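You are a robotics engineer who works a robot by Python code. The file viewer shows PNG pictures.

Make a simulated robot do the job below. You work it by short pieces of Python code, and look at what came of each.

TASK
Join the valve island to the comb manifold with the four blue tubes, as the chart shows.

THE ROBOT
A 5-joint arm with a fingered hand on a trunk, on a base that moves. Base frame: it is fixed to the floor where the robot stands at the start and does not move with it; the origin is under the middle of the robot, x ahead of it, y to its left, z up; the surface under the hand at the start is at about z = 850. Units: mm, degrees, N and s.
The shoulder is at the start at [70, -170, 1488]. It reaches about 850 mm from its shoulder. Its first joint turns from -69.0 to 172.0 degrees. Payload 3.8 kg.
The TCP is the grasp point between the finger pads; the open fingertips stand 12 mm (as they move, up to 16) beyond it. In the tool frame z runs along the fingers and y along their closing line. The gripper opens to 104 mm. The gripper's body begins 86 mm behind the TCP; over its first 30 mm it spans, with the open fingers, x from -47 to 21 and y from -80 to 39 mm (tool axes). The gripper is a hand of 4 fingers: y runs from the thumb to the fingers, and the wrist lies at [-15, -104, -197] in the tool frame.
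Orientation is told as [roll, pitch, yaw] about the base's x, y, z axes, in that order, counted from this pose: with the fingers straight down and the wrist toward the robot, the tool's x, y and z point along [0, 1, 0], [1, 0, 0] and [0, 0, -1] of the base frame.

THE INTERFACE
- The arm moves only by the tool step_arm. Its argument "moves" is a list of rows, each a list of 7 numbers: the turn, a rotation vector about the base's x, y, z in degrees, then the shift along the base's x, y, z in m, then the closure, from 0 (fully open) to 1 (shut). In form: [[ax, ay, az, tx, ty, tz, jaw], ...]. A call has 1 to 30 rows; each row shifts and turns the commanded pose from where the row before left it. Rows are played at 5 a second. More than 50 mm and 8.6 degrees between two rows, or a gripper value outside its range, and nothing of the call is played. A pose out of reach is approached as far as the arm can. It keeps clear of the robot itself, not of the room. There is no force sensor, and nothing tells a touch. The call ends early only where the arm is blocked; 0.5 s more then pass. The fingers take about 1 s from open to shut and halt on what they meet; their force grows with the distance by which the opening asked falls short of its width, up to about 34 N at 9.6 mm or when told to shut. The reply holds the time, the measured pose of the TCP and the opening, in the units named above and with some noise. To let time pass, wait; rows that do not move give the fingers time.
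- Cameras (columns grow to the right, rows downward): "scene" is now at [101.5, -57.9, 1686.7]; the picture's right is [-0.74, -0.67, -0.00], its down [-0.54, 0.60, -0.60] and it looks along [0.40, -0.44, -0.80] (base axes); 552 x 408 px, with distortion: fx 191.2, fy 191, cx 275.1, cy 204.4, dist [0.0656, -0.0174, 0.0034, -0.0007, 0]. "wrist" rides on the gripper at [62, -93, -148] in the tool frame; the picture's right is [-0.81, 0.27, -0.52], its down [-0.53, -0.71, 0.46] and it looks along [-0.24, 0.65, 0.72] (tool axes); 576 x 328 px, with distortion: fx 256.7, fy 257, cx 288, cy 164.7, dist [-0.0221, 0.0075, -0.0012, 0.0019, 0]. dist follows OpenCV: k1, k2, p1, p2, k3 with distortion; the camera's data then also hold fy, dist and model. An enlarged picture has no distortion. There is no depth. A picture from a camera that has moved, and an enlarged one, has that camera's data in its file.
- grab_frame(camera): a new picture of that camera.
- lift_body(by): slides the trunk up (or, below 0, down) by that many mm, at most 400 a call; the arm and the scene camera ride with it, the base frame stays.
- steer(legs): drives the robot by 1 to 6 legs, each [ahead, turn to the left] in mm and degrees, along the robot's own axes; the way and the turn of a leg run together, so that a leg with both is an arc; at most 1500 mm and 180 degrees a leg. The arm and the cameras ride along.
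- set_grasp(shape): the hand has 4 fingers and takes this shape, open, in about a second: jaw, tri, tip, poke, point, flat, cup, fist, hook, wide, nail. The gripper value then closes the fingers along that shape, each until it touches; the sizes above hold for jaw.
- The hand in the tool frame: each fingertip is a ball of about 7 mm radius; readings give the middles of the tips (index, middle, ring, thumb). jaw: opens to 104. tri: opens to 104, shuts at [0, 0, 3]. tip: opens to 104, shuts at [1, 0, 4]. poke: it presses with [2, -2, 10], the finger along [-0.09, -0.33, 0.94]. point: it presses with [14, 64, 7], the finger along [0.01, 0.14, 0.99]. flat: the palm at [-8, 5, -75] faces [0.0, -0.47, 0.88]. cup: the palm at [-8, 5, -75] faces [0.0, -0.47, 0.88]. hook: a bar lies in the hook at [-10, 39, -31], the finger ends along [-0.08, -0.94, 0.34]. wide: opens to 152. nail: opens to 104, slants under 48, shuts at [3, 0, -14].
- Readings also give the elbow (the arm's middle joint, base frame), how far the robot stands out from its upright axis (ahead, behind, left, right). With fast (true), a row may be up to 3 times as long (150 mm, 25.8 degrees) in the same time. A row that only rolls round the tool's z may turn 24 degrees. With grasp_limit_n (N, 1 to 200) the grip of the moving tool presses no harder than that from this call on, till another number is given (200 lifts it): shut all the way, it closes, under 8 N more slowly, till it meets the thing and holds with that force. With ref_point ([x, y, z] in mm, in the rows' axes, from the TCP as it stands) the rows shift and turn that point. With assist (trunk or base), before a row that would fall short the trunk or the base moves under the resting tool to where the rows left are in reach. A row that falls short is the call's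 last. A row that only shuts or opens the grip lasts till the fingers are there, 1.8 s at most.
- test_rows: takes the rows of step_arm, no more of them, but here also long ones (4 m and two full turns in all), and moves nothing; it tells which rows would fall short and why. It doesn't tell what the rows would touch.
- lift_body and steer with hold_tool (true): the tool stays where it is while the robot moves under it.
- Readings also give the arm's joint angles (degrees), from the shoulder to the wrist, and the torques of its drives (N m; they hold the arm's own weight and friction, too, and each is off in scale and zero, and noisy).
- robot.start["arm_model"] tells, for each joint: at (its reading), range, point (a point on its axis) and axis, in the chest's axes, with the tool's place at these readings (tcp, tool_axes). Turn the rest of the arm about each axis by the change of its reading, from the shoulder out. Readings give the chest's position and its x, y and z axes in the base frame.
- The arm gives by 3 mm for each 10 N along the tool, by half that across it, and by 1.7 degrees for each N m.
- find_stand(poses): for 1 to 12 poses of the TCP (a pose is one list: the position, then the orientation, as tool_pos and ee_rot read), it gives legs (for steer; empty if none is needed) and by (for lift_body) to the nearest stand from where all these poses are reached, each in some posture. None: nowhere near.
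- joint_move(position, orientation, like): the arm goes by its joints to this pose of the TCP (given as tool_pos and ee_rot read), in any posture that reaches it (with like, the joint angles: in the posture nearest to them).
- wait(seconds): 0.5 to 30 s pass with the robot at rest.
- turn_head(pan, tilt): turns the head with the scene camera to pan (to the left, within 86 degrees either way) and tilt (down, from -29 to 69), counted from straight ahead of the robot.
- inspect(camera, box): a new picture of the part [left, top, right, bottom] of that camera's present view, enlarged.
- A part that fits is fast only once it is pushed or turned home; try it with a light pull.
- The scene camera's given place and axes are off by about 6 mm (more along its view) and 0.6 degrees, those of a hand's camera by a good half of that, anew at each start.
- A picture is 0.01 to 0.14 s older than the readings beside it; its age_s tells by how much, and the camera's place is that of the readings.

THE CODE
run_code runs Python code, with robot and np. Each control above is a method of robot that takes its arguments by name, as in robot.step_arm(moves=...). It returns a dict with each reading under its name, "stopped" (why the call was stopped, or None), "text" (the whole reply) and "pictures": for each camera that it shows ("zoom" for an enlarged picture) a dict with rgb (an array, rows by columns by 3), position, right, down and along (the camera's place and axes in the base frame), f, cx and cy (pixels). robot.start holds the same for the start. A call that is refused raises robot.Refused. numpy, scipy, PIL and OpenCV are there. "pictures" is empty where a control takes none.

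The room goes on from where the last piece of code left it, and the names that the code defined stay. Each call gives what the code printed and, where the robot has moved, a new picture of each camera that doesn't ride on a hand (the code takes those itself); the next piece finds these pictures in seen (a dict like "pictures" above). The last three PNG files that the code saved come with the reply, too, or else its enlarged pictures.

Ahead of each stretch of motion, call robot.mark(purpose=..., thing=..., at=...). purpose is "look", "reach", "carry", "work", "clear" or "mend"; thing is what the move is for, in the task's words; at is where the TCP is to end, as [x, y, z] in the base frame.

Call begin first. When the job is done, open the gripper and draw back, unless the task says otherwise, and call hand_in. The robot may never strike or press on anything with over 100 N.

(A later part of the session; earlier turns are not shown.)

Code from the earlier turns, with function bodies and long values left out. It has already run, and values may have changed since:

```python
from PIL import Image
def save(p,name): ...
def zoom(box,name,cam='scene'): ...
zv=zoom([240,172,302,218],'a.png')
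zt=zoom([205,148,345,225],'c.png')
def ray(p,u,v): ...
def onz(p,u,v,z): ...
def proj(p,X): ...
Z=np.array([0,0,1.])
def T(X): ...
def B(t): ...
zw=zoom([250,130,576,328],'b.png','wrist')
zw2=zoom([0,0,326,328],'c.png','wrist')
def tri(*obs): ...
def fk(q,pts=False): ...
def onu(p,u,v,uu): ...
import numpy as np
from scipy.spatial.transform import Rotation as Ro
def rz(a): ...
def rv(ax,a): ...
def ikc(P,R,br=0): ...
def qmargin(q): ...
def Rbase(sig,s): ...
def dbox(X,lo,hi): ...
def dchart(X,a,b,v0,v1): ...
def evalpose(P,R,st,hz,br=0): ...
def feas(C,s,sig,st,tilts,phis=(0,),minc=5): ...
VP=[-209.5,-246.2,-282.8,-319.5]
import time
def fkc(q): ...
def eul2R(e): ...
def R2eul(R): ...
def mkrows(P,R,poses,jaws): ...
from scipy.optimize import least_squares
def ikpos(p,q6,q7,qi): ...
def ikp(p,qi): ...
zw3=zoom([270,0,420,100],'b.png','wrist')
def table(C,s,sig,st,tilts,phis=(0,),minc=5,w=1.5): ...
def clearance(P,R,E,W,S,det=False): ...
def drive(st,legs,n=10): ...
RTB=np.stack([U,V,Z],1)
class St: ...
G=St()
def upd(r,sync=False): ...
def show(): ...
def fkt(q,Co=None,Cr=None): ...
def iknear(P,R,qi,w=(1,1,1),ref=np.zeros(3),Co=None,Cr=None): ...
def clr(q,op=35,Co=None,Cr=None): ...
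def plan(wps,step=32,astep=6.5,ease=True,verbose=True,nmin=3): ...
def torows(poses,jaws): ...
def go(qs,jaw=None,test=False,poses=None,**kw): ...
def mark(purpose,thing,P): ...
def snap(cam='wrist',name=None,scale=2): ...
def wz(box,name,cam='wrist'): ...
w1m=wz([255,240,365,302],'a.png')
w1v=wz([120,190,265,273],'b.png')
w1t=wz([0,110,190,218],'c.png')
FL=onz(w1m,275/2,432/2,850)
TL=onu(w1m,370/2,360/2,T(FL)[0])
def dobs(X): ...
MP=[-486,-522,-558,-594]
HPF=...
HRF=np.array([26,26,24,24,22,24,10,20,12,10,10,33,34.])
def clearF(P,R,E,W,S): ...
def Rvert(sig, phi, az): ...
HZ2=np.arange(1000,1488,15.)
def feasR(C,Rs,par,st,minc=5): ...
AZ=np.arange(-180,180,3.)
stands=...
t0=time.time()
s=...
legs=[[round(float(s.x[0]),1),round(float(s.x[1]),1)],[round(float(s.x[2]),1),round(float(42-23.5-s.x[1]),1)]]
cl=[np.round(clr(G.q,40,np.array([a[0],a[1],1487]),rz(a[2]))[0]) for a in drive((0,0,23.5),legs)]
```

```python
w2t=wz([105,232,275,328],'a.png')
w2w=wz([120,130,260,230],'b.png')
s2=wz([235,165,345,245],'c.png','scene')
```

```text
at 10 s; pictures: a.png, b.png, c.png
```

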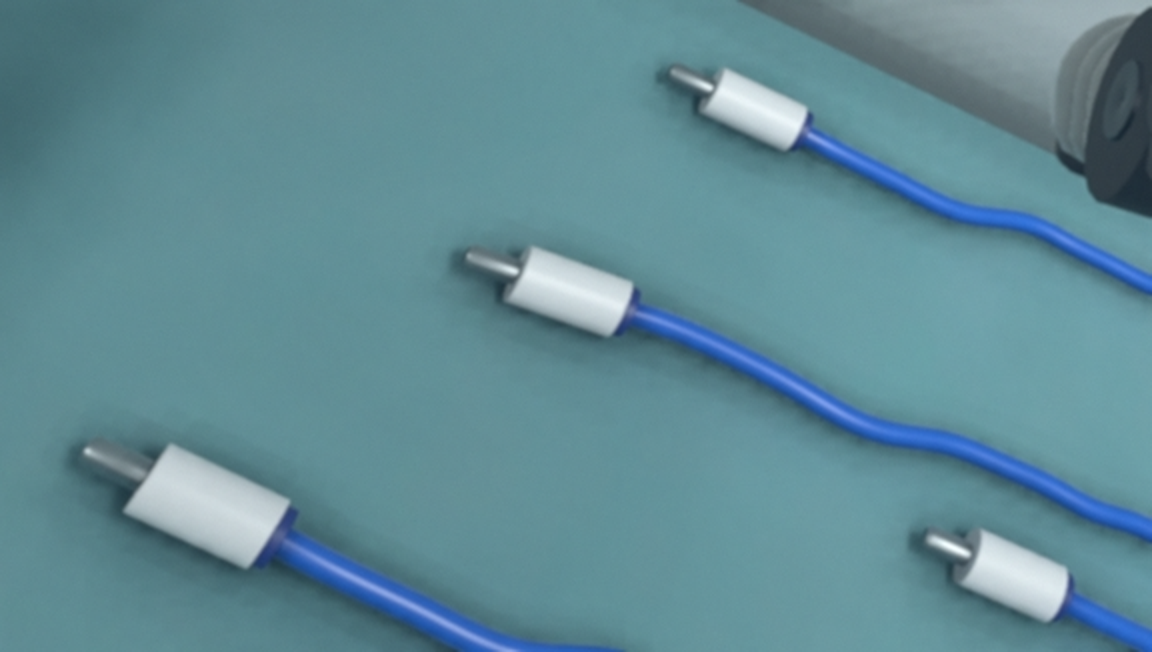

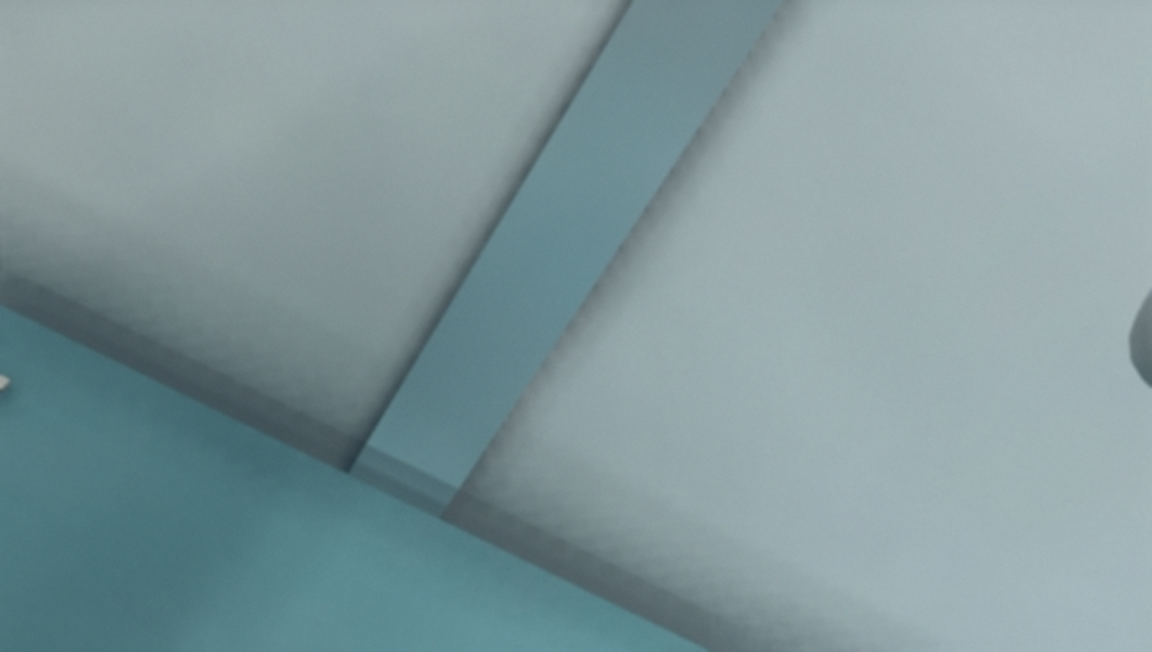

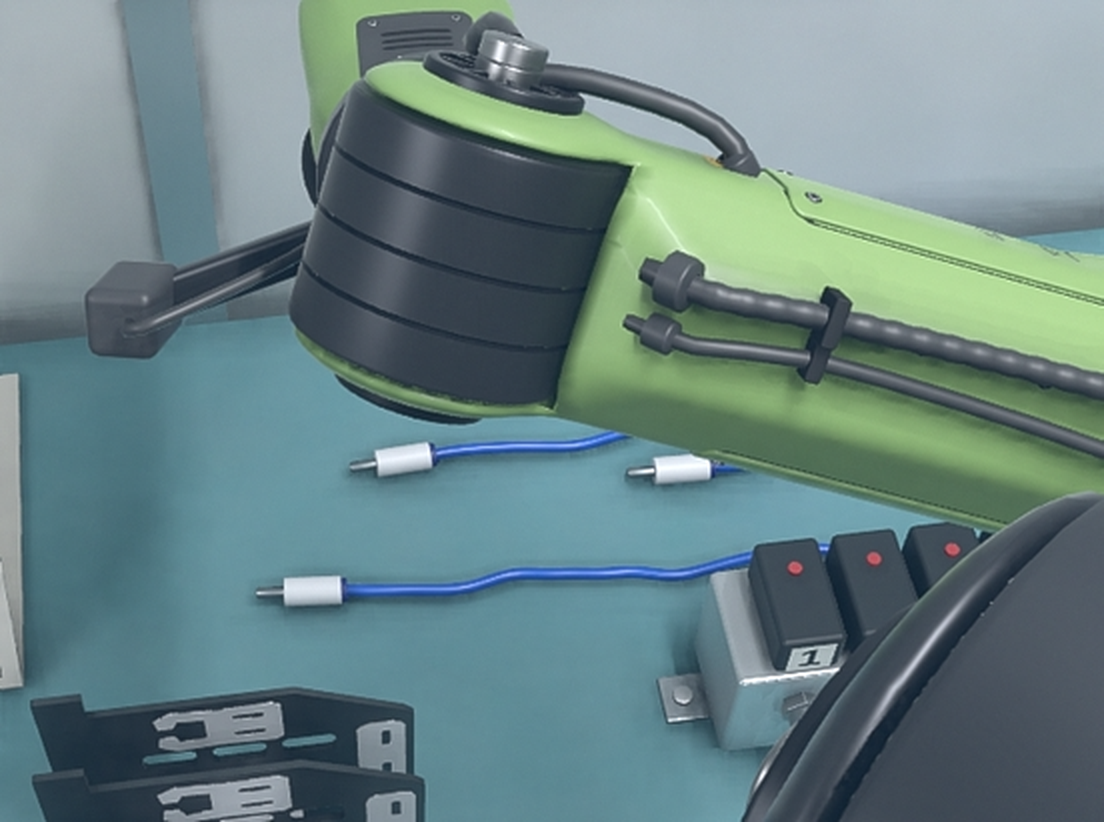

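```python
CAL={'wrist':np.zeros(6),'scene':np.zeros(6)}
def camT(p,cal=None):
    cam=p.get('cam','scene'); c=(CAL if cal is None else cal)[cam]
    A=np.stack([p['right'],p['down'],p['along']],1); u_,s_,vt=np.linalg.svd(A); A=RTB.T@(u_@vt)
    return RTB.T@np.array(p['position'])+A@c[:3], A@Ro.from_rotvec(np.radians(c[3:])).as_matrix()
def pj(p,X,cal=None):
    o,A=camT(p,cal); d=(np.asarray(X,float)-o)@A
    return 2*np.stack([p['cx']+p['f']*d[...,0]/d[...,2],p['cy']+p['f']*d[...,1]/d[...,2]],-1)+0.5   # pixel in the doubled picture
def ry(p,u,v):
    o,A=camT(p); d=A@np.array([((u-0.5)/2-p['cx'])/p['f'],((v-0.5)/2-p['cy'])/p['f'],1]); return o,d/np.linalg.norm(d)
def hit(p,u,v,val,ax=2):
    o,d=ry(p,u,v); return o+d*(val-o[ax])/d[ax]
for p in (zw,zw2,zw3): p['cam']='wrist'
OBS=[]
def ob(name,p,u,v): OBS.append((name,p,np.array([u,v],float)))
for n,uv in dict(t4=(207,377),t2=(559,267),t1=(734,164),t3=(1012,456)).items(): ob(n,w1t,*uv)
for n,uv in dict(t4=(208,506),t2=(570,292),t1=(755,110),t3=(1012,576)).items(): ob(n,w2t,*uv)
for n,uv in dict(t4=(270,276),t2=(475,369),t1=(609,401)).items(): ob(n,zw3,*uv)
for n,uv in dict(t4=(313,591),t2=(404,459),t3=(682,469),red1=(795,568),red2=(874,558),red3=(952,549),bolt=(682,694)).items(): ob(n,s2,*uv)
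for n,uv in dict(t4=(115,580),t2=(165,476),t1=(180,393)).items(): ob(n,zt,*uv)
for n,uv in dict(t3=(215,318),red1=(381,382),red2=(499,341),red3=(616,301),red4=(730,261),p1=(467,636),p2=(583,593),p3=(697,551),p4=(809,509),bolt=(278,645)).items(): ob(n,zv,*uv)
for n,uv in dict(red1=(525,167),red2=(687,205),red3=(837,240),red4=(974,273),p1=(394,532),p2=(569,555),p3=(729,577),p4=(875,596),bolt=(157,383)).items(): ob(n,w1v,*uv)
PTS=dict(t4=[775,8,857],t2=[848,-46,857],t1=[920,-78,857],t3=[822,-190,857],bolt=[697,-165,855],**{f'red{i+1}':[712,VP[i],941] for i in range(4)},**{f'p{i+1}':[654,VP[i],890] for i in range(4)})
PTS={k:np.array(v,float) for k,v in PTS.items()}
TOOLOBS=[]   # (picture, tool point, u, v, sigma mm)
def ba(verbose=True):
    names=list(PTS)
    def f(x):
        cal={'wrist':x[:6],'scene':x[6:12]}; P=dict(zip(names,x[12:].reshape(-1,3))); r=[x[:3]/2.5,x[3:6]/0.3,x[6:9]/5,x[9:12]/0.5]
        for n,p,uv in OBS:
            o,A=camT(p,cal); dist=(P[n]-o)@A[:,2]; mm=dist/(2*p['f']); sg=np.hypot(1.2*mm,0.25+dist*0.0005)
            r.append((pj(p,P[n],cal)-uv)*mm/sg)
        for p,Xt,u,v,sg in TOOLOBS:
            X=p['state']['P']+p['state']['R']@np.array(Xt); o,A=camT(p,cal); mm=(X-o)@A[:,2]/(2*p['f']); r.append((pj(p,X,cal)-[u,v])*mm/sg)
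        zs=[P[k][2] for k in ('t1','t2','t3','t4')]; r.append((np.array(zs)-np.mean(zs))/0.3)
        pp=np.array([P[f'p{i}'] for i in (1,2,3,4)]); r+= [(pp[:,2]-pp[:,2].mean())/0.1,np.diff(pp,2,axis=0).ravel()/0.1]
        return np.concatenate(r)
    s=least_squares(f,np.r_[CAL['wrist'],CAL['scene'],np.concatenate([PTS[n] for n in names])],loss='soft_l1',f_scale=2)
    CAL['wrist']=s.x[:6]; CAL['scene']=s.x[6:12]; sd=np.sqrt(np.diag(np.linalg.inv(s.jac.T@s.jac)))
    for i,n in enumerate(names):
        PTS[n]=s.x[12+3*i:15+3*i]
        if verbose: print(n,PTS[n].round(1),sd[12+3*i:15+3*i].round(1))
    print(CAL,sd[:12].round(2),'rms',np.sqrt(np.mean(s.fun**2)).round(2),'max',np.abs(s.fun).max().round(1),np.abs(s.fun).argmax())
ba()
w2f=wz([235,130,355,280],'a.png')
print(w2f['rgb'].shape,[pj(w2f,G.Pm+G.Rm@np.array(t)).round(0) for t in G.r['fingertips']])
```

```text
t4 [768.3  10.6 858. ] [1.3 1.8 3.2]
t2 [840.6 -44.1 857.9] [1.4 1.9 3.2]
t1 [911.9 -74.4 857.9] [1.5 2.1 3.2]
t3 [ 816.2 -185.8  857.9] [1.3 2.2 3.2]
bolt [ 689.3 -159.1  857.4] [4.1 2.3 7.3]
red1 [ 697.4 -201.   949.7] [4.4 2.7 6.6]
red2 [ 698.4 -236.9  948.7] [4. 3. 6.]
red3 [ 698.7 -272.9  948.5] [3.4 3.1 5.4]
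red4 [ 699.3 -309.   947.8] [3.8 3.5 5.6]
p1 [ 642.  -201.4  898.8] [2.  2.2 4.3]
p2 [ 642.2 -237.2  898.8] [2.  2.4 4.3]
p3 [ 642.3 -273.   898.8] [2.  2.5 4.3]
p4 [ 642.5 -308.8  898.8] [2.  2.7 4.3]
{'wrist': array([-0.09, -0.11, -1.49, -0.13, -0.12, -0.31]), 'scene': array([-0.5 ,  0.22,  6.37, -0.38, -0.17, -0.28])} [1.95 1.81 2.1  0.19 0.1  0.08 3.63 3.76 2.47 0.23 0.22 0.12] rms 0.3 max 1.3 8
(326, 576, 3) [array([543., 236.]), array([618., 277.]), array([915., 366.]), array([500., 507.])]
at 10 s; pictures: a.png
```

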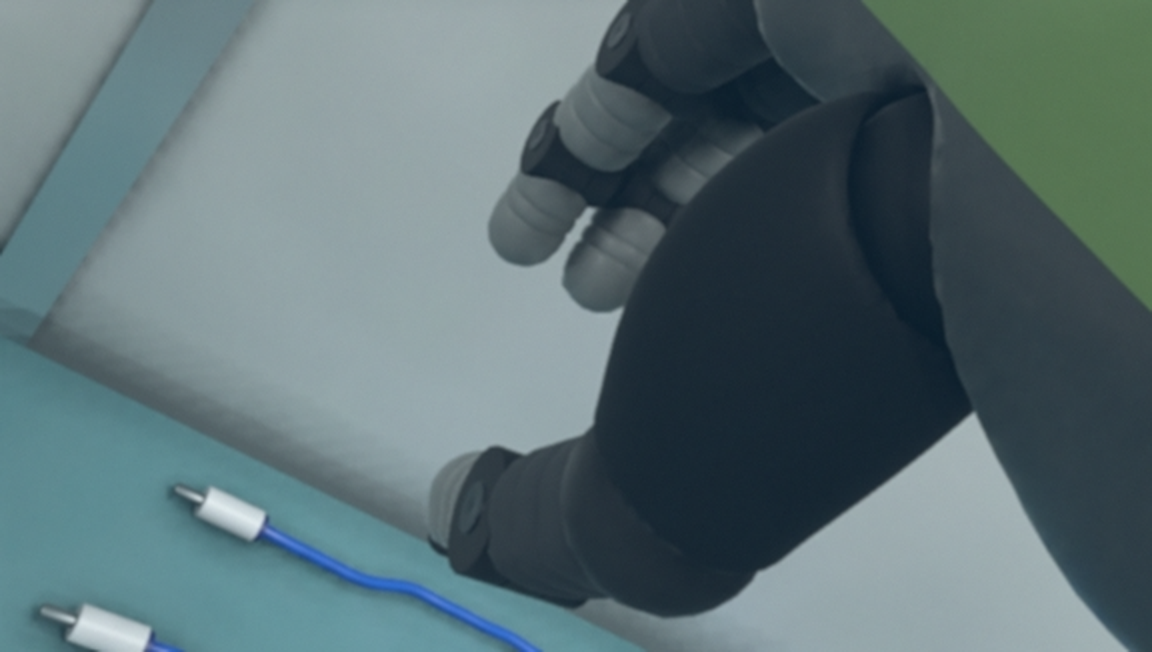

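```python
ft=G.r['fingertips']
TOOLOBS+= [(w2f,ft[0],525,229,0.6),(w2f,ft[1],600,274,0.6),(w2f,ft[3],472,495,1.0)]
ba()
print([pj(w2f,G.Pm+G.Rm@np.array(t)).round(0) for t in G.r['fingertips']])
zs=PTS['t4'][2]
for n,a,b,c,d in [('t4',(82,451),(149,478),(268,534),((172,445),(125,511))),('t2',(464,256),(516,273),(620,310),((531,247),(505,300))),('t1',(669,72),(711,88),(797,130),((723,69),(699,110))),('t3',(923,538),(965,556),(1058,594),((979,530),(955,580)))]:
    A_,B_,C_=[hit(w2t,*x,zs) for x in (a,b,c)]; print(n,A_,B_,C_,'stem',np.linalg.norm(A_-B_).round(1),'sleeve',np.linalg.norm(B_-C_).round(1),'dir',np.degrees(np.arctan2(*(A_-C_)[[1,0]])).round(1))
print('dia',np.linalg.norm(np.cross(ry(w2t,172,445)[1],ry(w2t,125,511)[1]))*np.linalg.norm(ry(w2t,0,0)[0]-PTS['t4']-[0,15,0]))
print('back edge',hit(w2w,350,470,zs-7),hit(w2w,700,648,zs-7))
print('rack',[hit(s2,u,v,z) for u,v,z in [(413,706,975),(305,688,1004),(33,699,1018)]])
```

```text
t4 [769.4   7.6 857.9] [1.1 1.1 2.1]
t2 [841.8 -47.2 857.8] [1.2 1.3 2.1]
t1 [913.1 -77.6 857.7] [1.3 1.4 2.1]
t3 [ 817.1 -189.1  857.7] [1.1 1.5 2.1]
bolt [ 690.1 -162.4  856.6] [4.1 1.7 6.9]
red1 [ 698.  -204.5  949.4] [4.5 2.2 6.2]
red2 [ 698.8 -240.4  948.5] [4.  2.5 5.6]
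red3 [ 699.2 -276.6  948.1] [3.5 2.5 4.8]
red4 [ 700.  -312.9  947. ] [3.8 3.1 5.1]
p1 [ 642.6 -204.9  898.1] [2.  1.5 3.6]
p2 [ 642.7 -240.8  898.1] [2.  1.7 3.6]
p3 [ 642.8 -276.6  898.1] [2.  1.9 3.6]
p4 [ 642.9 -312.4  898.1] [2.  2.1 3.6]
{'wrist': array([ 3.48,  0.96,  0.46, -0.14, -0.2 , -0.22]), 'scene': array([ 1.95, -0.02,  5.02, -0.32, -0.14, -0.21])} [0.56 0.73 1.44 0.19 0.1  0.08 3.54 3.68 1.89 0.22 0.22 0.11] rms 0.41 max 1.4 0
[array([525., 231.]), array([601., 272.]), array([895., 360.]), array([478., 504.])]
t4 [771.13  35.47 857.86] [770.59  20.94 857.86] [768.19  -6.44 857.86] stem 14.5 sleeve 27.5 dir 86.0
t2 [839.66 -18.53 857.86] [840.79 -32.23 857.86] [842.4  -60.89 857.86] stem 13.7 sleeve 28.7 dir 93.7
t1 [912.33 -49.04 857.86] [913.5  -62.45 857.86] [913.1  -91.63 857.86] stem 13.5 sleeve 29.2 dir 91.0
t3 [ 817.71 -159.85  857.86] [ 817.43 -173.16  857.86] [ 817.25 -203.37  857.86] stem 13.3 sleeve 30.2 dir 89.4
dia 13.468977449265774
back edge [952.03  66.63 850.86] [950.26 -51.72 850.86]
rack [array([639.66, -24.88, 975.  ]), array([ 638.19,   18.35, 1004.  ]), array([ 639.79,  122.61, 1018.  ])]
at 10 s; pictures: none, as the robot has not moved
```

```python
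def dobs(X):
    return np.stack([dchart(X,(380,850),(540,1118),-705,-263), dchart(X,(740,850),(890,1118),148,575), dbox(X,(395,-28,850),(644,128,1015)),
        956-X[...,0], dbox(X,(330,-758,810),(952,2000,850)), dbox(X,(657,-343,850),(717,-173,948)), dbox(X,(648,-615,850),(690,-457,885)),
        dbox(X,(660,-603,850),(683,-475,900)), dbox(X,(400,-500,850),(575,-474,1000))],-1)
HPF[11]=[65,-101,-157]; HRF[11]=22
def clr(q,op=35,Co=None,Cr=None):
    P,R,E,W,S=fkt(q,Co,Cr); d=clearF(P,R,E,W,S); d[19:23,4]+=20
    f=np.array([[8,1,3],[-8,1,4],[0,-1,2.]]); f[:,1]*=op/2+7; df=dobs(P+f@R.T)-8; df[:,4]=99
    d=np.vstack([d,df]); i,j=np.unravel_index(d.argmin(),d.shape); return d.min(),i,j
def rel(R,Rref):   # tilt (x), pitch (y), yaw (z) of R against Rref
    return Ro.from_matrix(Rref.T@R).as_euler('ZXY',degrees=True)[[1,2,0]]
def dirv(a): return np.array([np.cos(np.radians(a)),np.sin(np.radians(a)),0])
Rp=Rbase(1,dirv(86)); GP=np.array([2.,0,3.5])
C=PTS['t4'].copy()
for tl in (0,3,6):
    q,e=iknear(C,Rp@rv([1,0,0],tl),G.q,w=(1,1,3),ref=GP); print(tl,q,rel(fkt(q)[1],Rp),np.round(clr(q),1))
qg,e=iknear(C,Rp@rv([1,0,0],2),G.q,w=(1,1,3),ref=GP)
qa,e=iknear(C+[0,0,40],fkt(qg)[1],qg,w=(1,1,3),ref=GP); print(qa,rel(fkt(qa)[1],Rp))
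qb,e=iknear(C+[8,-12,150],fkt(qg)[1],qg,w=(1,1,1),ref=GP); print(qb,rel(fkt(qb)[1],Rp))
pa=plan([qb,qa]); go(pa,test=True)
```

```text
0 [  4.66  22.12  65.65 -44.98  48.24] [ 3.61  2.9  -0.31] [16.7 11.   2. ]
3 [  5.75  21.9   64.97 -47.03  47.14] [ 4.82  1.52 -0.14] [21.4 11.   2. ]
6 [  6.95  21.68  64.12 -49.05  45.92] [ 6.11  0.09 -0.01] [26.4 11.   2. ]
[  2.39  23.93  76.63 -54.79  48.79] [ 3.2   1.04 -0.09]
[  0.01  30.86  98.59 -75.4   52.68] [-0.97 -2.38  2.66]
rows 12 min clearance [40.6 23.   2. ] at row 11 joint margin 9.7
[ 3.4 31.6] every row is in reach
fingertips at the last pose, as now bent (base frame): [[734.0, -305.0, 896.0], [727.0, -319.0, 896.0], [693.0, -322.0, 956.0], [687.0, -289.0, 900.0]]
at 10 s; pictures: scene
```

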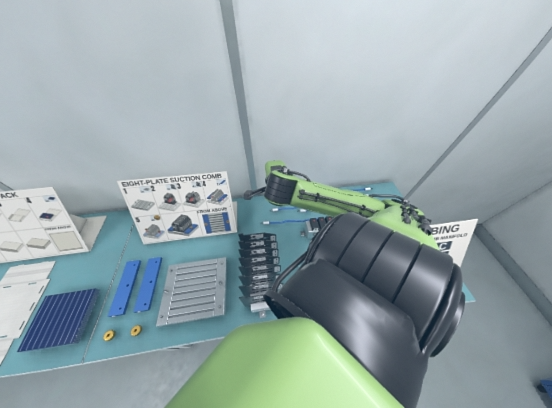

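```python
mark('reach','nearest blue tube, left end',fkt(qg)[0])
r=go(pa,0.71)
w3=wz([190,150,330,280],'b.png'); p=snap('wrist','a.png')
print(pj(w3,PTS['t4']))
```

```text
t 12.5 stopped None | TCP [770.3   7.5 903.1] cmd [769.4   5.5 901.3] rot err [ 0.16 -0.02  0.1 ] | open 31.0 
 q [  2.3  23.9  77.2 -55.   48.8] tq [9.48 9.03 5.36 0.36 0.  ] stand [159.    7.8  40.3] h 1487.8 
 tips [[8.3, 22.7, 5.1], [-7.9, 23.6, 3.4], [-24.7, -6.7, -55.1], [-0.1, -23.4, 3.1]]
[567.15 384.42]
at 12 s; pictures: scene, b.png, a.png
```

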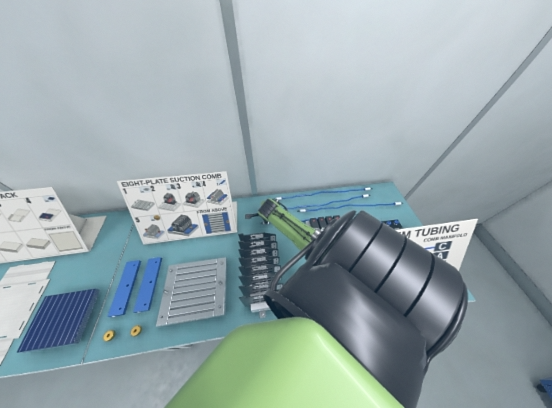

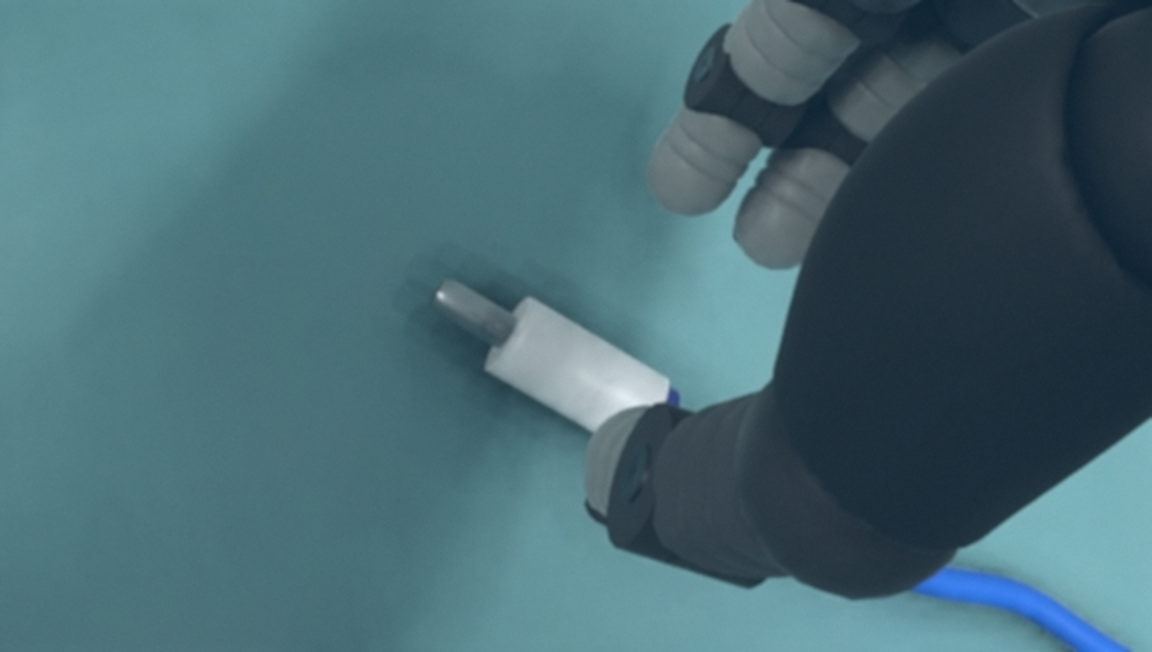

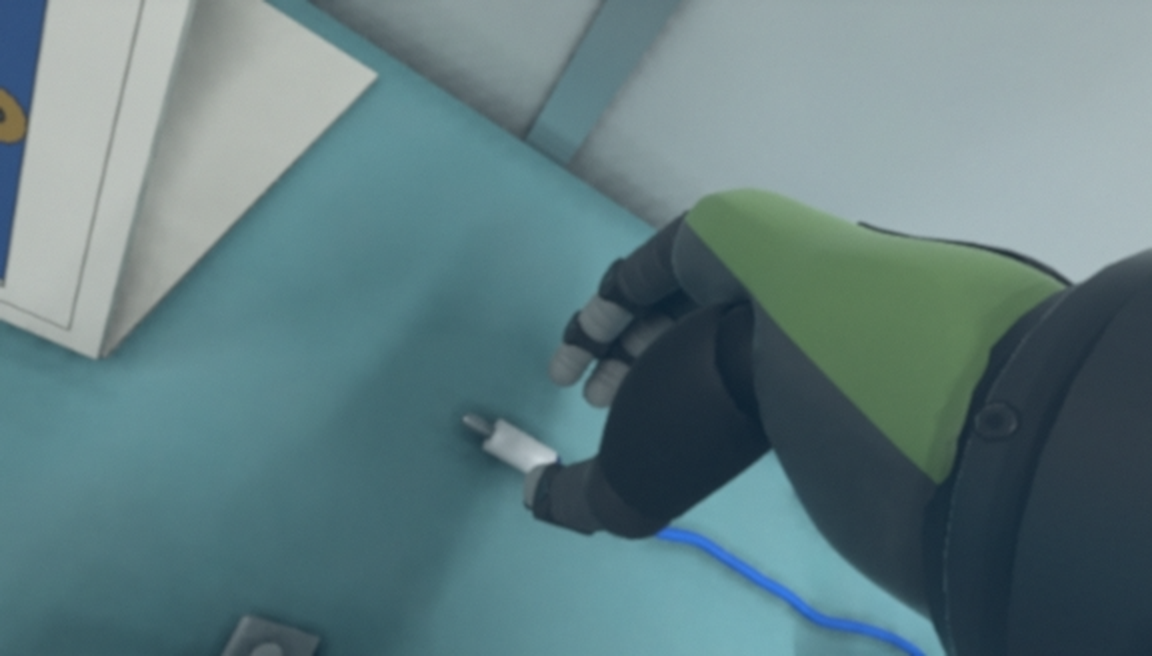

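```python
from scipy.ndimage import map_coordinates, gaussian_filter
from PIL import ImageDraw
# nominal mount of the wrist camera from the readings
Z6={'wrist':np.zeros(6),'scene':np.zeros(6)}
for p in (w1t,w2t,w3):
    o,A=camT(p,Z6); print(p['state']['R'].T@(o-p['state']['P']),np.degrees(Ro.from_matrix(p['state']['R'].T@A).as_rotvec()))
DIM=dict(r=6.75,Lw=29.,rs=2.9,Ls=14.)
def basis(a):
    a=a/np.linalg.norm(a); b=np.cross(a,[0.3,0.2,1.]); 
    if np.linalg.norm(b)<0.3: b=np.cross(a,[1.,0,0])
    b/=np.linalg.norm(b); return a,b,np.cross(a,b)
def plugpts(p,F,a,dim,sel):
    """silhouette points and outward directions; F front-face centre, a axis toward tip"""
    o,_=camT(p); a=a/np.linalg.norm(a); w=o-F; wp=w-a*(w@a); D=np.linalg.norm(wp); e1=wp/D; e2=np.cross(a,e1); X=[];N=[]
    for sgn,key in ((1,'a'),(-1,'b')):
        for rr,rng,n in ((dim['r'],sel.get('w'+key,(-dim['Lw']+2,-1.5)),14),(dim['rs'],sel.get('s'+key,(3,dim['Ls']-3)),8)):
            if rng is None: continue
            c=rr/D; nn=c*e1+sgn*np.sqrt(1-c*c)*e2
            for s in np.linspace(*rng,n): X.append(F+a*s+nn*rr); N.append(nn)
    front=w@a>0
    if sel.get('front',True):
        for t in np.radians([48,58,68,-48,-58,-68]):
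            nn=(-1 if front else 1)*np.cos(t)*e1+np.sin(t)*e2; X.append(F+nn*dim['r']); N.append(nn*0.5+a*0.5)
    if sel.get('rear',False):
        for t in np.radians(sel['rear'] if not isinstance(sel['rear'],bool) else [-50,-25,0,25,50]):
            nn=np.cos(t)*e1+np.sin(t)*e2; X.append(F-a*dim['Lw']+nn*dim['r']); N.append(-a)
    if sel.get('tip',True):
        for t in np.radians([-25,0,25]):
            nn=(-1 if front else 1)*np.cos(t)*e1+np.sin(t)*e2; X.append(F+a*dim['Ls']+nn*dim['rs']*0.6); N.append(a)
    return np.array(X),np.array(N)
def edges(p,X,N,rng):
    if 'sm' not in p: p['sm']=gaussian_filter(np.asarray(p['rgb']).astype(float),(0.8,0.8,0))
    uv=pj(p,X); n=pj(p,X+N*0.1)-uv; n/=np.linalg.norm(n,axis=1)[:,None]; t=np.arange(-rng,rng+.01,0.5); tg=np.stack([-n[:,1],n[:,0]],1)
    pr=0
    for k in (-1.5,0,1.5):
        S=(uv[:,None]+k*tg[:,None]+t[None,:,None]*n[:,None]-0.5)/2
        pr=pr+np.stack([map_coordinates(p['sm'][...,c],[S[...,1],S[...,0]],order=1,mode='nearest') for c in range(3)],-1)/3
    g=np.gradient(pr,axis=1); ch=g[...,0]-0.5*(g[...,1]+g[...,2]); g=np.sqrt((g**2).mean(-1)+6*ch**2); g=g*np.exp(-0.5*(t/(rng*0.9))**2)
    k=g.argmax(1); wgt=np.exp(-0.5*((t[None]-t[k][:,None])/2)**2)*g**2; off=(wgt*t).sum(1)/wgt.sum(1)
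    return uv+off[:,None]*n,n,g.max(1)
def overlay(p,name,pts=(),pts2=(),crop=None,scale=1):
    im=Image.fromarray(np.asarray(p['rgb']).astype('uint8')); im=im.resize((im.width*2*scale,im.height*2*scale),Image.LANCZOS); d=ImageDraw.Draw(im)
    for P_,col in ((pts,'red'),(pts2,'yellow')):
        for u,v in np.reshape(P_,(-1,2)): u=(u+.5)*scale-.5; v=(v+.5)*scale-.5; d.ellipse([u-1.2,v-1.2,u+1.2,v+1.2],fill=col)
    if crop is not None: im=im.crop([int(c*scale) for c in crop])
    im.save(name)
def fitplug(views,F,a,prior=None,free=(),rngs=(14,8,5,4)):
    dim=dict(DIM); F=np.array(F,float); a,b,c=basis(np.array(a,float)); x=np.r_[F,0,0,[dim[k] for k in free]]
    def un(x):
        d=dict(dim); d.update(zip(free,x[5:])); aa=a+b*x[3]+c*x[4]; return x[:3],aa/np.linalg.norm(aa),d
    for rng in rngs:
        E=[edges(p,*plugpts(p,*un(x),sel),rng) for p,sel in views]
        def f(x):
            F_,a_,d=un(x); r=[((pj(p,plugpts(p,F_,a_,d,sel)[0])-e[0])*e[1]).sum(1)/1.5 for (p,sel),e in zip(views,E)]
            if prior: r.append(prior(F_,a_,d))
            return np.concatenate(r)
        s=least_squares(f,x,loss='cauchy',x_scale=np.r_[1,1,1,.03,.03,np.ones(len(free))]); x=s.x
    F_,a_,d=un(x); return F_,a_,d,[(pj(p,plugpts(p,F_,a_,d,sel)[0]),e[0]) for (p,sel),e in zip(views,E)],np.median(np.abs(s.fun))*1.5
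F0_=hit(w3,506,334,857.9)
views=[(w3,dict(wa=(-20,-1.5),wb=(-20,-1.5))),(w2t,dict(rear=True)),(w1t,dict(rear=True))]
for vw in views:
    F,a,d,ov,md=fitplug([vw],F0_ if vw[0] is w3 else PTS['t4']+dirv(86)*14.5,dirv(86),prior=lambda F,a,d:[(F[2]-857.9)/.05,a[2]/.002],free=('r','rs','Ls')+(() if vw[0] is w3 else ('Lw',)))
    print(F,np.degrees(np.arctan2(a[1],a[0])).round(1),{k:round(float(v),2) for k,v in d.items()},md)
    if vw[0] is w3: overlay(w3,'a.png',*ov[0],crop=(380,220,760,480),scale=3)
    if vw[0] is w2t: overlay(w2t,'b.png',*ov[0],crop=(40,380,400,620),scale=3)
```

```text
[  62.61  -92.83 -148.08] [-33.38  48.19 142.44]
[  63.79  -92.26 -147.31] [-33.23  48.23 142.53]
[  61.73  -92.37 -147.11] [-33.27  48.21 142.55]
code28:19: RuntimeWarning: invalid value encountered in sqrt
  c=rr/D; nn=c*e1+sgn*np.sqrt(1-c*c)*e2
[773.19  20.35 857.9 ] 84.7 {'r': 6.96, 'Lw': 29.0, 'rs': 2.92, 'Ls': 13.4} 0.07760348371193028
[771.18  21.43 857.9 ] 83.3 {'r': 6.94, 'Lw': 28.14, 'rs': 2.08, 'Ls': 13.98} 0.3888545130771358
[770.39  20.93 857.9 ] 85.6 {'r': 6.74, 'Lw': 28.28, 'rs': 0.88, 'Ls': 13.66} 0.09070484858804992
at 12 s; pictures: a.png, b.png
```

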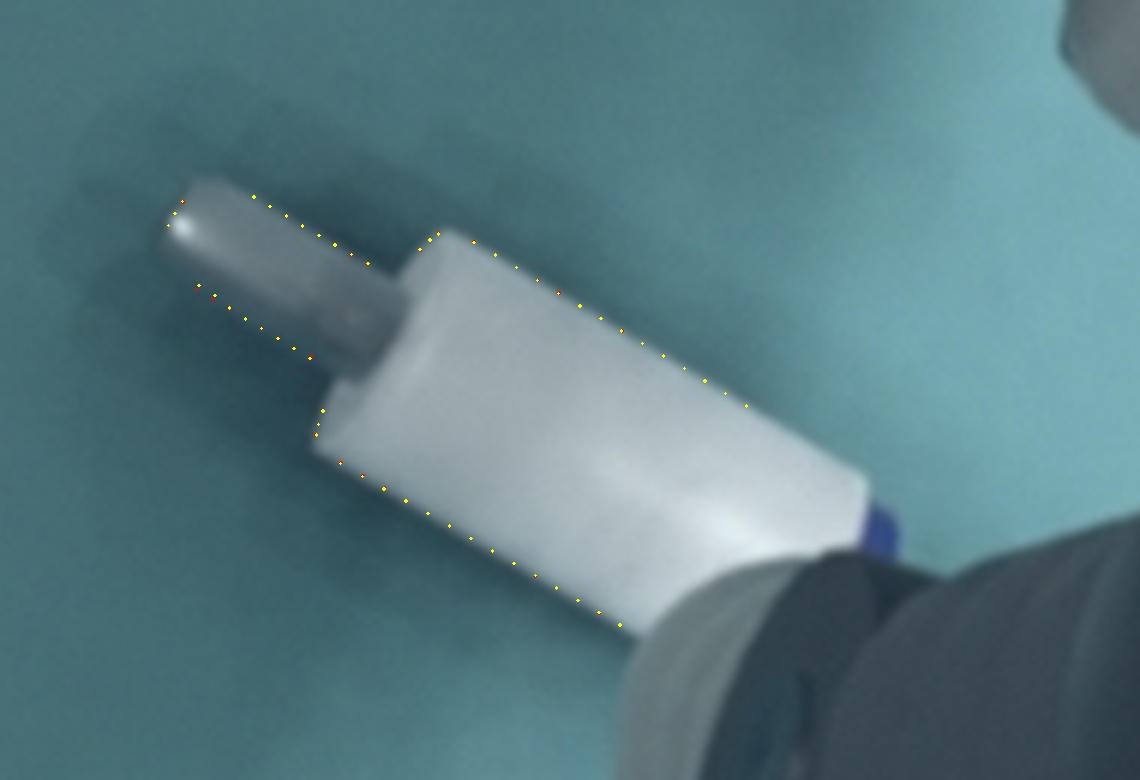

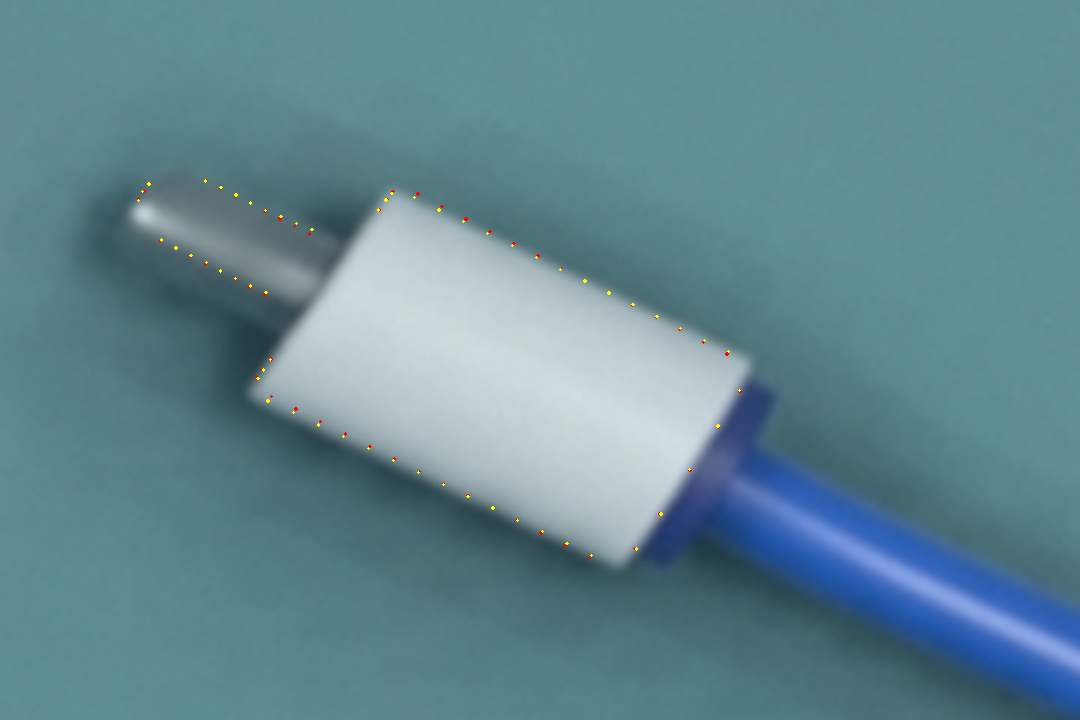

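```python
DIM.update(r=7.,Lw=28.,rs=3.,Ls=13.5)
for i in range(4):
    r=robot.grab_frame(camera='wrist'); p=r['pictures']['wrist']; print(p['position'],np.array(p['along'])*100,[k for k in r.keys()] if i==0 else '', r.get('tool_pos'))
print(w3['position'],np.array(w3['along'])*100)
print(robot.test_rows(moves=[[0,0,0,0,0,0,G.jaw]])['text'])
print([(RTB@(G.Pm+G.Rm@np.array(t))).round(1) for t in G.r['fingertips']])
print([(RTB@(G.P+G.R@np.array(t))).round(1) for t in G.r['fingertips']])
```

```text
[ 661.7 -209.7 1056.4] [ 43.07 -47.83 -76.53] ['stopped', 'text', 'taken', 'pictures'] None
[ 661.7 -209.7 1056.4] [ 43.07 -47.83 -76.53]  None
[ 661.7 -209.7 1056.4] [ 43.07 -47.83 -76.53]  None
[ 661.7 -209.7 1056.4] [ 43.07 -47.83 -76.53]  None
[ 661.7 -209.7 1056.4] [ 43.07 -47.83 -76.53]
every row is in reach
fingertips at the last pose, as now bent (base frame): [[733.0, -304.0, 896.0], [726.0, -318.0, 896.0], [693.0, -322.0, 956.0], [688.0, -290.0, 900.0]]
[array([ 733.2, -303.1,  896.9]), array([ 726.6, -318. ,  898.2]), array([ 694.3, -321.6,  958. ]), array([ 688.5, -289.5,  901.3])]
[array([ 731.5, -304.6,  895.1]), array([ 724.9, -319.5,  896.5]), array([ 692.8, -322.9,  956.2]), array([ 686.9, -291. ,  899.5])]
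at 12 s; pictures: scene
```

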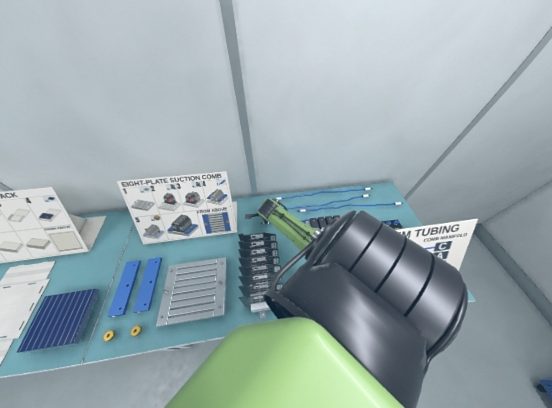

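```python
MP_=np.array([62.3,-92.7,-147.7]); MR_=Ro.from_rotvec(np.radians([-33.29,48.21,142.51])).as_matrix()
def toolpose(p):
    o,A=camT(p,Z6); R=A@MR_.T; return o-R@MP_,R
def wz(box,name,cam='wrist'):
    if name: p=zoom(box,name,cam)
    else: p=robot.inspect(camera=cam,box=box)['pictures']['zoom']
    p['cam']=cam
    P,R=toolpose(p) if cam=='wrist' else actual(); p['state']=dict(P=P,R=R); p['tips']=np.array(G.r['fingertips']); return p
def actual():
    p=robot.grab_frame(camera='wrist')['pictures']['wrist']; p['cam']='wrist'; return toolpose(p)
def syncp():
    P,R=actual(); print('actual-cmd',(P-G.P).round(2),np.degrees(Ro.from_matrix(R@G.R.T).as_rotvec()).round(2)); G.P=P
for p in (w1t,w2t,w2f,w3): p['state']=dict(zip('PR',toolpose(p)))
syncp()
TOOLOBS+=[(w3,G.r['fingertips'][0],691,174,0.7),(w3,G.r['fingertips'][1],777,228,0.7)]
# precise sleeve centres from the edge fits
F,a,d,ov,md=fitplug(views[:1],F0_,dirv(85),prior=lambda F,a,d:[(F[2]-857.9)/.05,a[2]/.002]); ob('t4',w3,*pj(w3,F-a*14))
ba(False); print(PTS['t4'],PTS['p4'])
for p,sel in views: sel.update(sa=None,sb=None,tip=False)
F,a,d,ov,md=fitplug(views,F,a,prior=lambda F,a,d:[a[2]/.01]); print(F,a,md)
F,a,d,ov,md=fitplug(views[:1],F,a,prior=lambda F,a,d:[a[2]/.01]); print('size only',F,a,md)
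```

```text
actual-cmd [1.08 1.45 1.13] [ 0.18 -0.01  0.08]
{'wrist': array([ 1.69,  0.72, -0.85,  0.11, -0.1 , -0.15]), 'scene': array([ 2.  , -0.17,  5.12, -0.25, -0.28, -0.28])} [0.44 0.58 1.39 0.16 0.08 0.06 3.54 3.68 1.88 0.22 0.21 0.11] rms 0.54 max 2.2 103
[770.17   9.53 860.25] [ 644.29 -310.29  899.68]
[773.08  23.02 857.96] [0.09 1.   0.  ] 1.1921058622716407
size only [773.59  22.13 857.27] [0.09 1.   0.  ] 0.030545189829501676
at 12 s; pictures: none, as the robot has not moved
```

```python
def tips(op):
    return np.array([[8.2,op/2+7,4.2],[-8.3,op/2+7.5,3.7],[0,-op/2-7,2.7]])
def pickpose(F,a,sig,qi,tilt=0,w=(1,1,3),zlow=856.8,xs=2.,op=22,pitch=0):
    C=F-a*14; Rp=Rbase(sig,a); ref=np.array([xs*sig,0,3.5]); C=C.copy(); C[2]=858
    for k in range(3):
        q,e=iknear(C,Rp@rv([1,0,0],tilt)@rv([0,1,0],pitch),qi,w=w,ref=ref); P,R=fkt(q)[:2]; zt_=(P+tips(op)@R.T)[:,2]; C[2]+=zlow-zt_.min()
    print('pick q',q.round(1),'miss',round(e,2),'tilt,pitch,yaw',rel(R,Rp).round(1),'tip heights',(P+tips(14)@R.T)[:,2].round(1),'clear',np.round(clr(q,30),1))
    return q
qg=pickpose(F,a,1,G.q,tilt=0)
pa=plan([qg],step=12)
go(pa,test=True)
mark('reach','nearest blue tube, left end',fkt(qg)[0])
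r=go(pa); P,R=actual(); print(P-G.P)
w4=wz([200,140,320,260],'a.png')
```

```text
pick q [  5.3  22.1  65.1 -45.4  48.8] miss 0.0 tilt,pitch,yaw [ 3.8  3.  -0.3] tip heights [857.5 857.1 860.4] clear [19.7 11.   2. ]
rows 6 min clearance [19.7 11.   2. ] at row 5 joint margin 19.1
[ 0.6 11.5] every row is in reach
fingertips at the last pose, as now bent (base frame): [[734.0, -306.0, 856.0], [727.0, -320.0, 855.0], [694.0, -326.0, 915.0], [690.0, -291.0, 860.0]]
t 14.0 stopped None | TCP [773.3   5.3 863.9] cmd [772.4   6.  862.2] rot err [-0.17 -0.13  0.2 ] | open 31.0 
 q [  5.   22.3  65.5 -45.3  48.7] tq [ 9.43  6.94  5.4   0.31 -0.01] stand [158.6   7.8  40.3] h 1487.8 
 tips [[8.3, 22.7, 5.1], [-8.9, 22.1, 3.0], [-24.7, -6.7, -55.1], [-0.1, -23.4, 3.1]]
[ 0.68 -1.43  0.78]
at 14 s; pictures: scene, a.png
```

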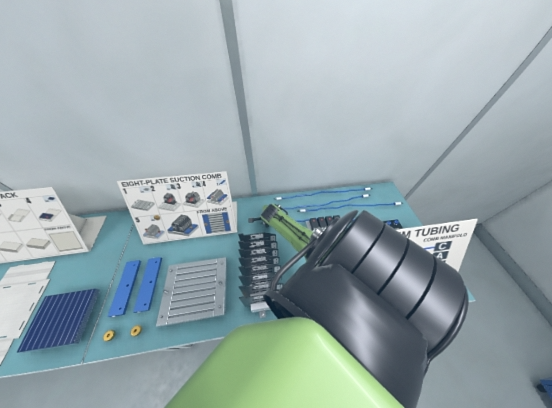

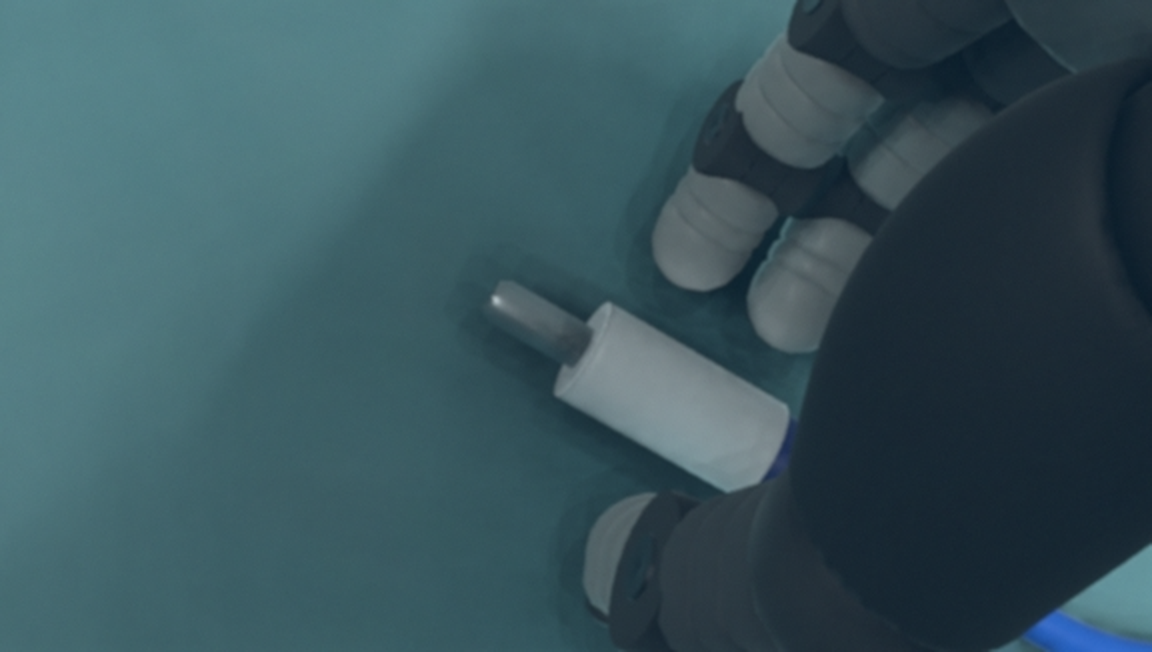

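```python
F,a,d,ov,md=fitplug([(w4,dict(wa=(-24,-1.5),wb=(-24,-1.5)))],F,a,prior=lambda F,a,d:[a[2]/.01]); P,R=w4['state']['P'],w4['state']['R']
print(F,a,md,'tool',R.T@(F-P),R.T@a)
print('tip heights',(P+np.array(G.r['fingertips'])@R.T)[:,2])
mark('reach','nearest blue tube, left end',G.P)
poses=[(G.P+[0,0,-0.7],G.R),(G.P+[0,0,-0.7],G.R)]
r=go(None,jaw=[0.82,1.0],poses=poses); P,R=actual(); print(P-G.P)
w5=wz([200,140,320,260],'a.png')
```

```text
[772.97  22.54 858.06] [0.09 1.   0.  ] 0.0926489255532051 tool [17.63 -1.22  5.92] [1.   0.01 0.05]
tip heights [856.81 858.04 917.   861.4 ]
t 15.6 stopped None | TCP [771.8   5.2 862.2] cmd [772.4   6.  861.5] rot err [ 0.14 -0.06  0.08] | open 14.4 
 q [  4.9  22.2  65.5 -45.2  49. ] tq [9.14 7.58 5.34 0.3  0.01] stand [158.5   8.   40.3] h 1487.8 
 tips [[6.4, 12.3, 3.1], [-7.8, 12.6, 1.8], [-25.7, -5.3, -63.6], [1.3, -8.0, 0.0]]
[-1.01 -0.01  1.15]
at 16 s; pictures: scene, a.png
```

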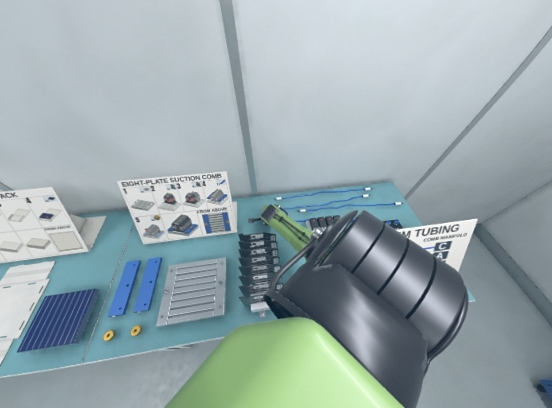

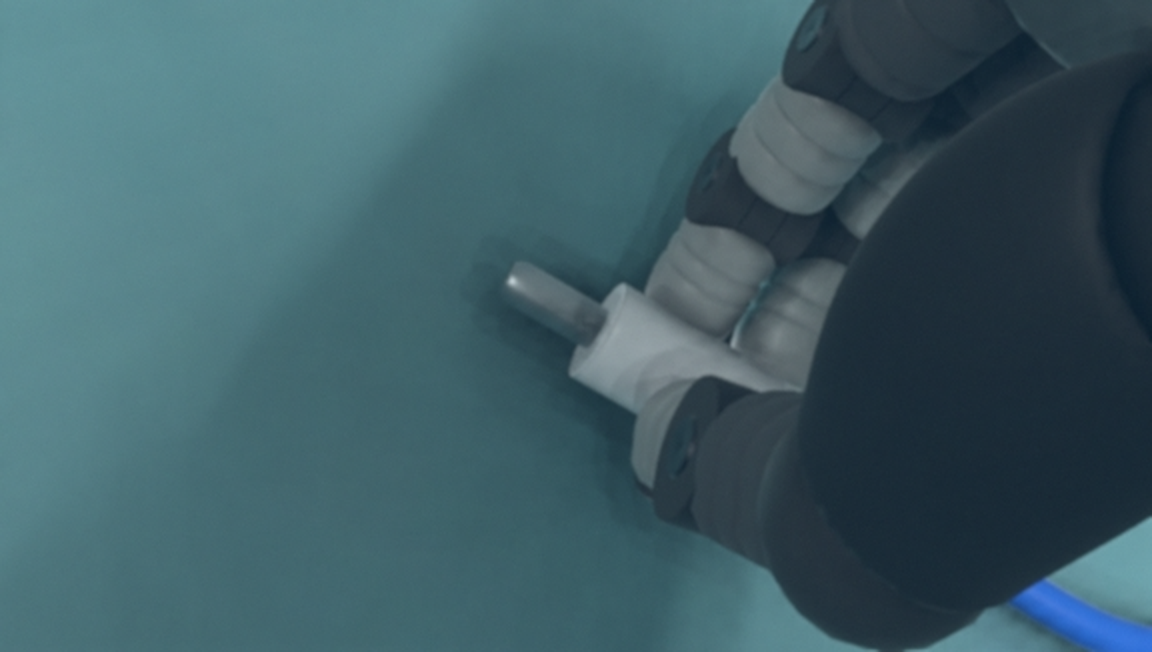

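```python
SELH=dict(wa=(-8,-1.5),wb=(-8,-1.5))
def inhand(p,Ft,at,name='b.png',sel=None,prior=None,crop=(440,190,860,470)):
    P,R=p['state']['P'],p['state']['R']
    F,a,d,ov,md=fitplug([(p,sel or SELH)],P+R@np.array(Ft),R@np.array(at),prior=(lambda F,a,d:prior(R.T@(F-P),R.T@a)) if prior else None)
    overlay(p,name,*ov[0],crop=crop,scale=3); Ft,at=R.T@(F-P),R.T@a
    print('in hand: face',Ft.round(2),'axis',at.round(3).tolist(),'tip',(Ft+at*13.5).round(2),'fit',round(md,2),'| world',F.round(1),a.round(3).tolist()); return Ft,at
Ft,at=inhand(w5,[17.6,2,5.9],[1,0,.05],prior=lambda F,a:[(a[2]-.05)/.02])
q1_,e=iknear(G.P+[0,-8,45],G.R,G.q,w=(1,1,1))
mark('carry','nearest blue tube, left end',(610,-311,899))
r=go(plan([q1_],step=14))
w6=wz([200,140,320,260],'a.png')
Ft,at=inhand(w6,Ft,at,'c.png',prior=lambda F,a:[(a[1])/.03])
```

```text
in hand: face [16.31  3.8   8.28] axis [0.998, 0.031, 0.05] tip [29.79  4.22  8.96] fit 0.19 | world [776.   22.4 855. ] [0.109, 0.994, 0.002]
rows 6 min clearance [21.5 11.   2. ] at row 0 joint margin 19.3
t 18.0 stopped None | TCP [772.2  -3.1 904. ] cmd [772.4  -2.  906.5] rot err [-0.03  0.24  0.07] | open 0.0 
 q [  1.2  25.1  77.8 -54.4  51.3] tq [9.41 8.98 5.97 0.29 0.  ] stand [158.6   8.1  40.3] h 1488.1 
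 tips [[9.2, 2.4, 1.7], [-10.4, -5.6, -2.1], [-24.9, -6.1, -65.8], [1.1, 15.0, -6.4]]
in hand: face [12.73 10.45 20.07] axis [0.998, 0.014, -0.057] tip [26.21 10.64 19.31] fit 1.03 | world [785.3  10.9 886.2] [0.112, 0.99, 0.086]
at 18 s; pictures: scene, b.png, a.png, c.png
```

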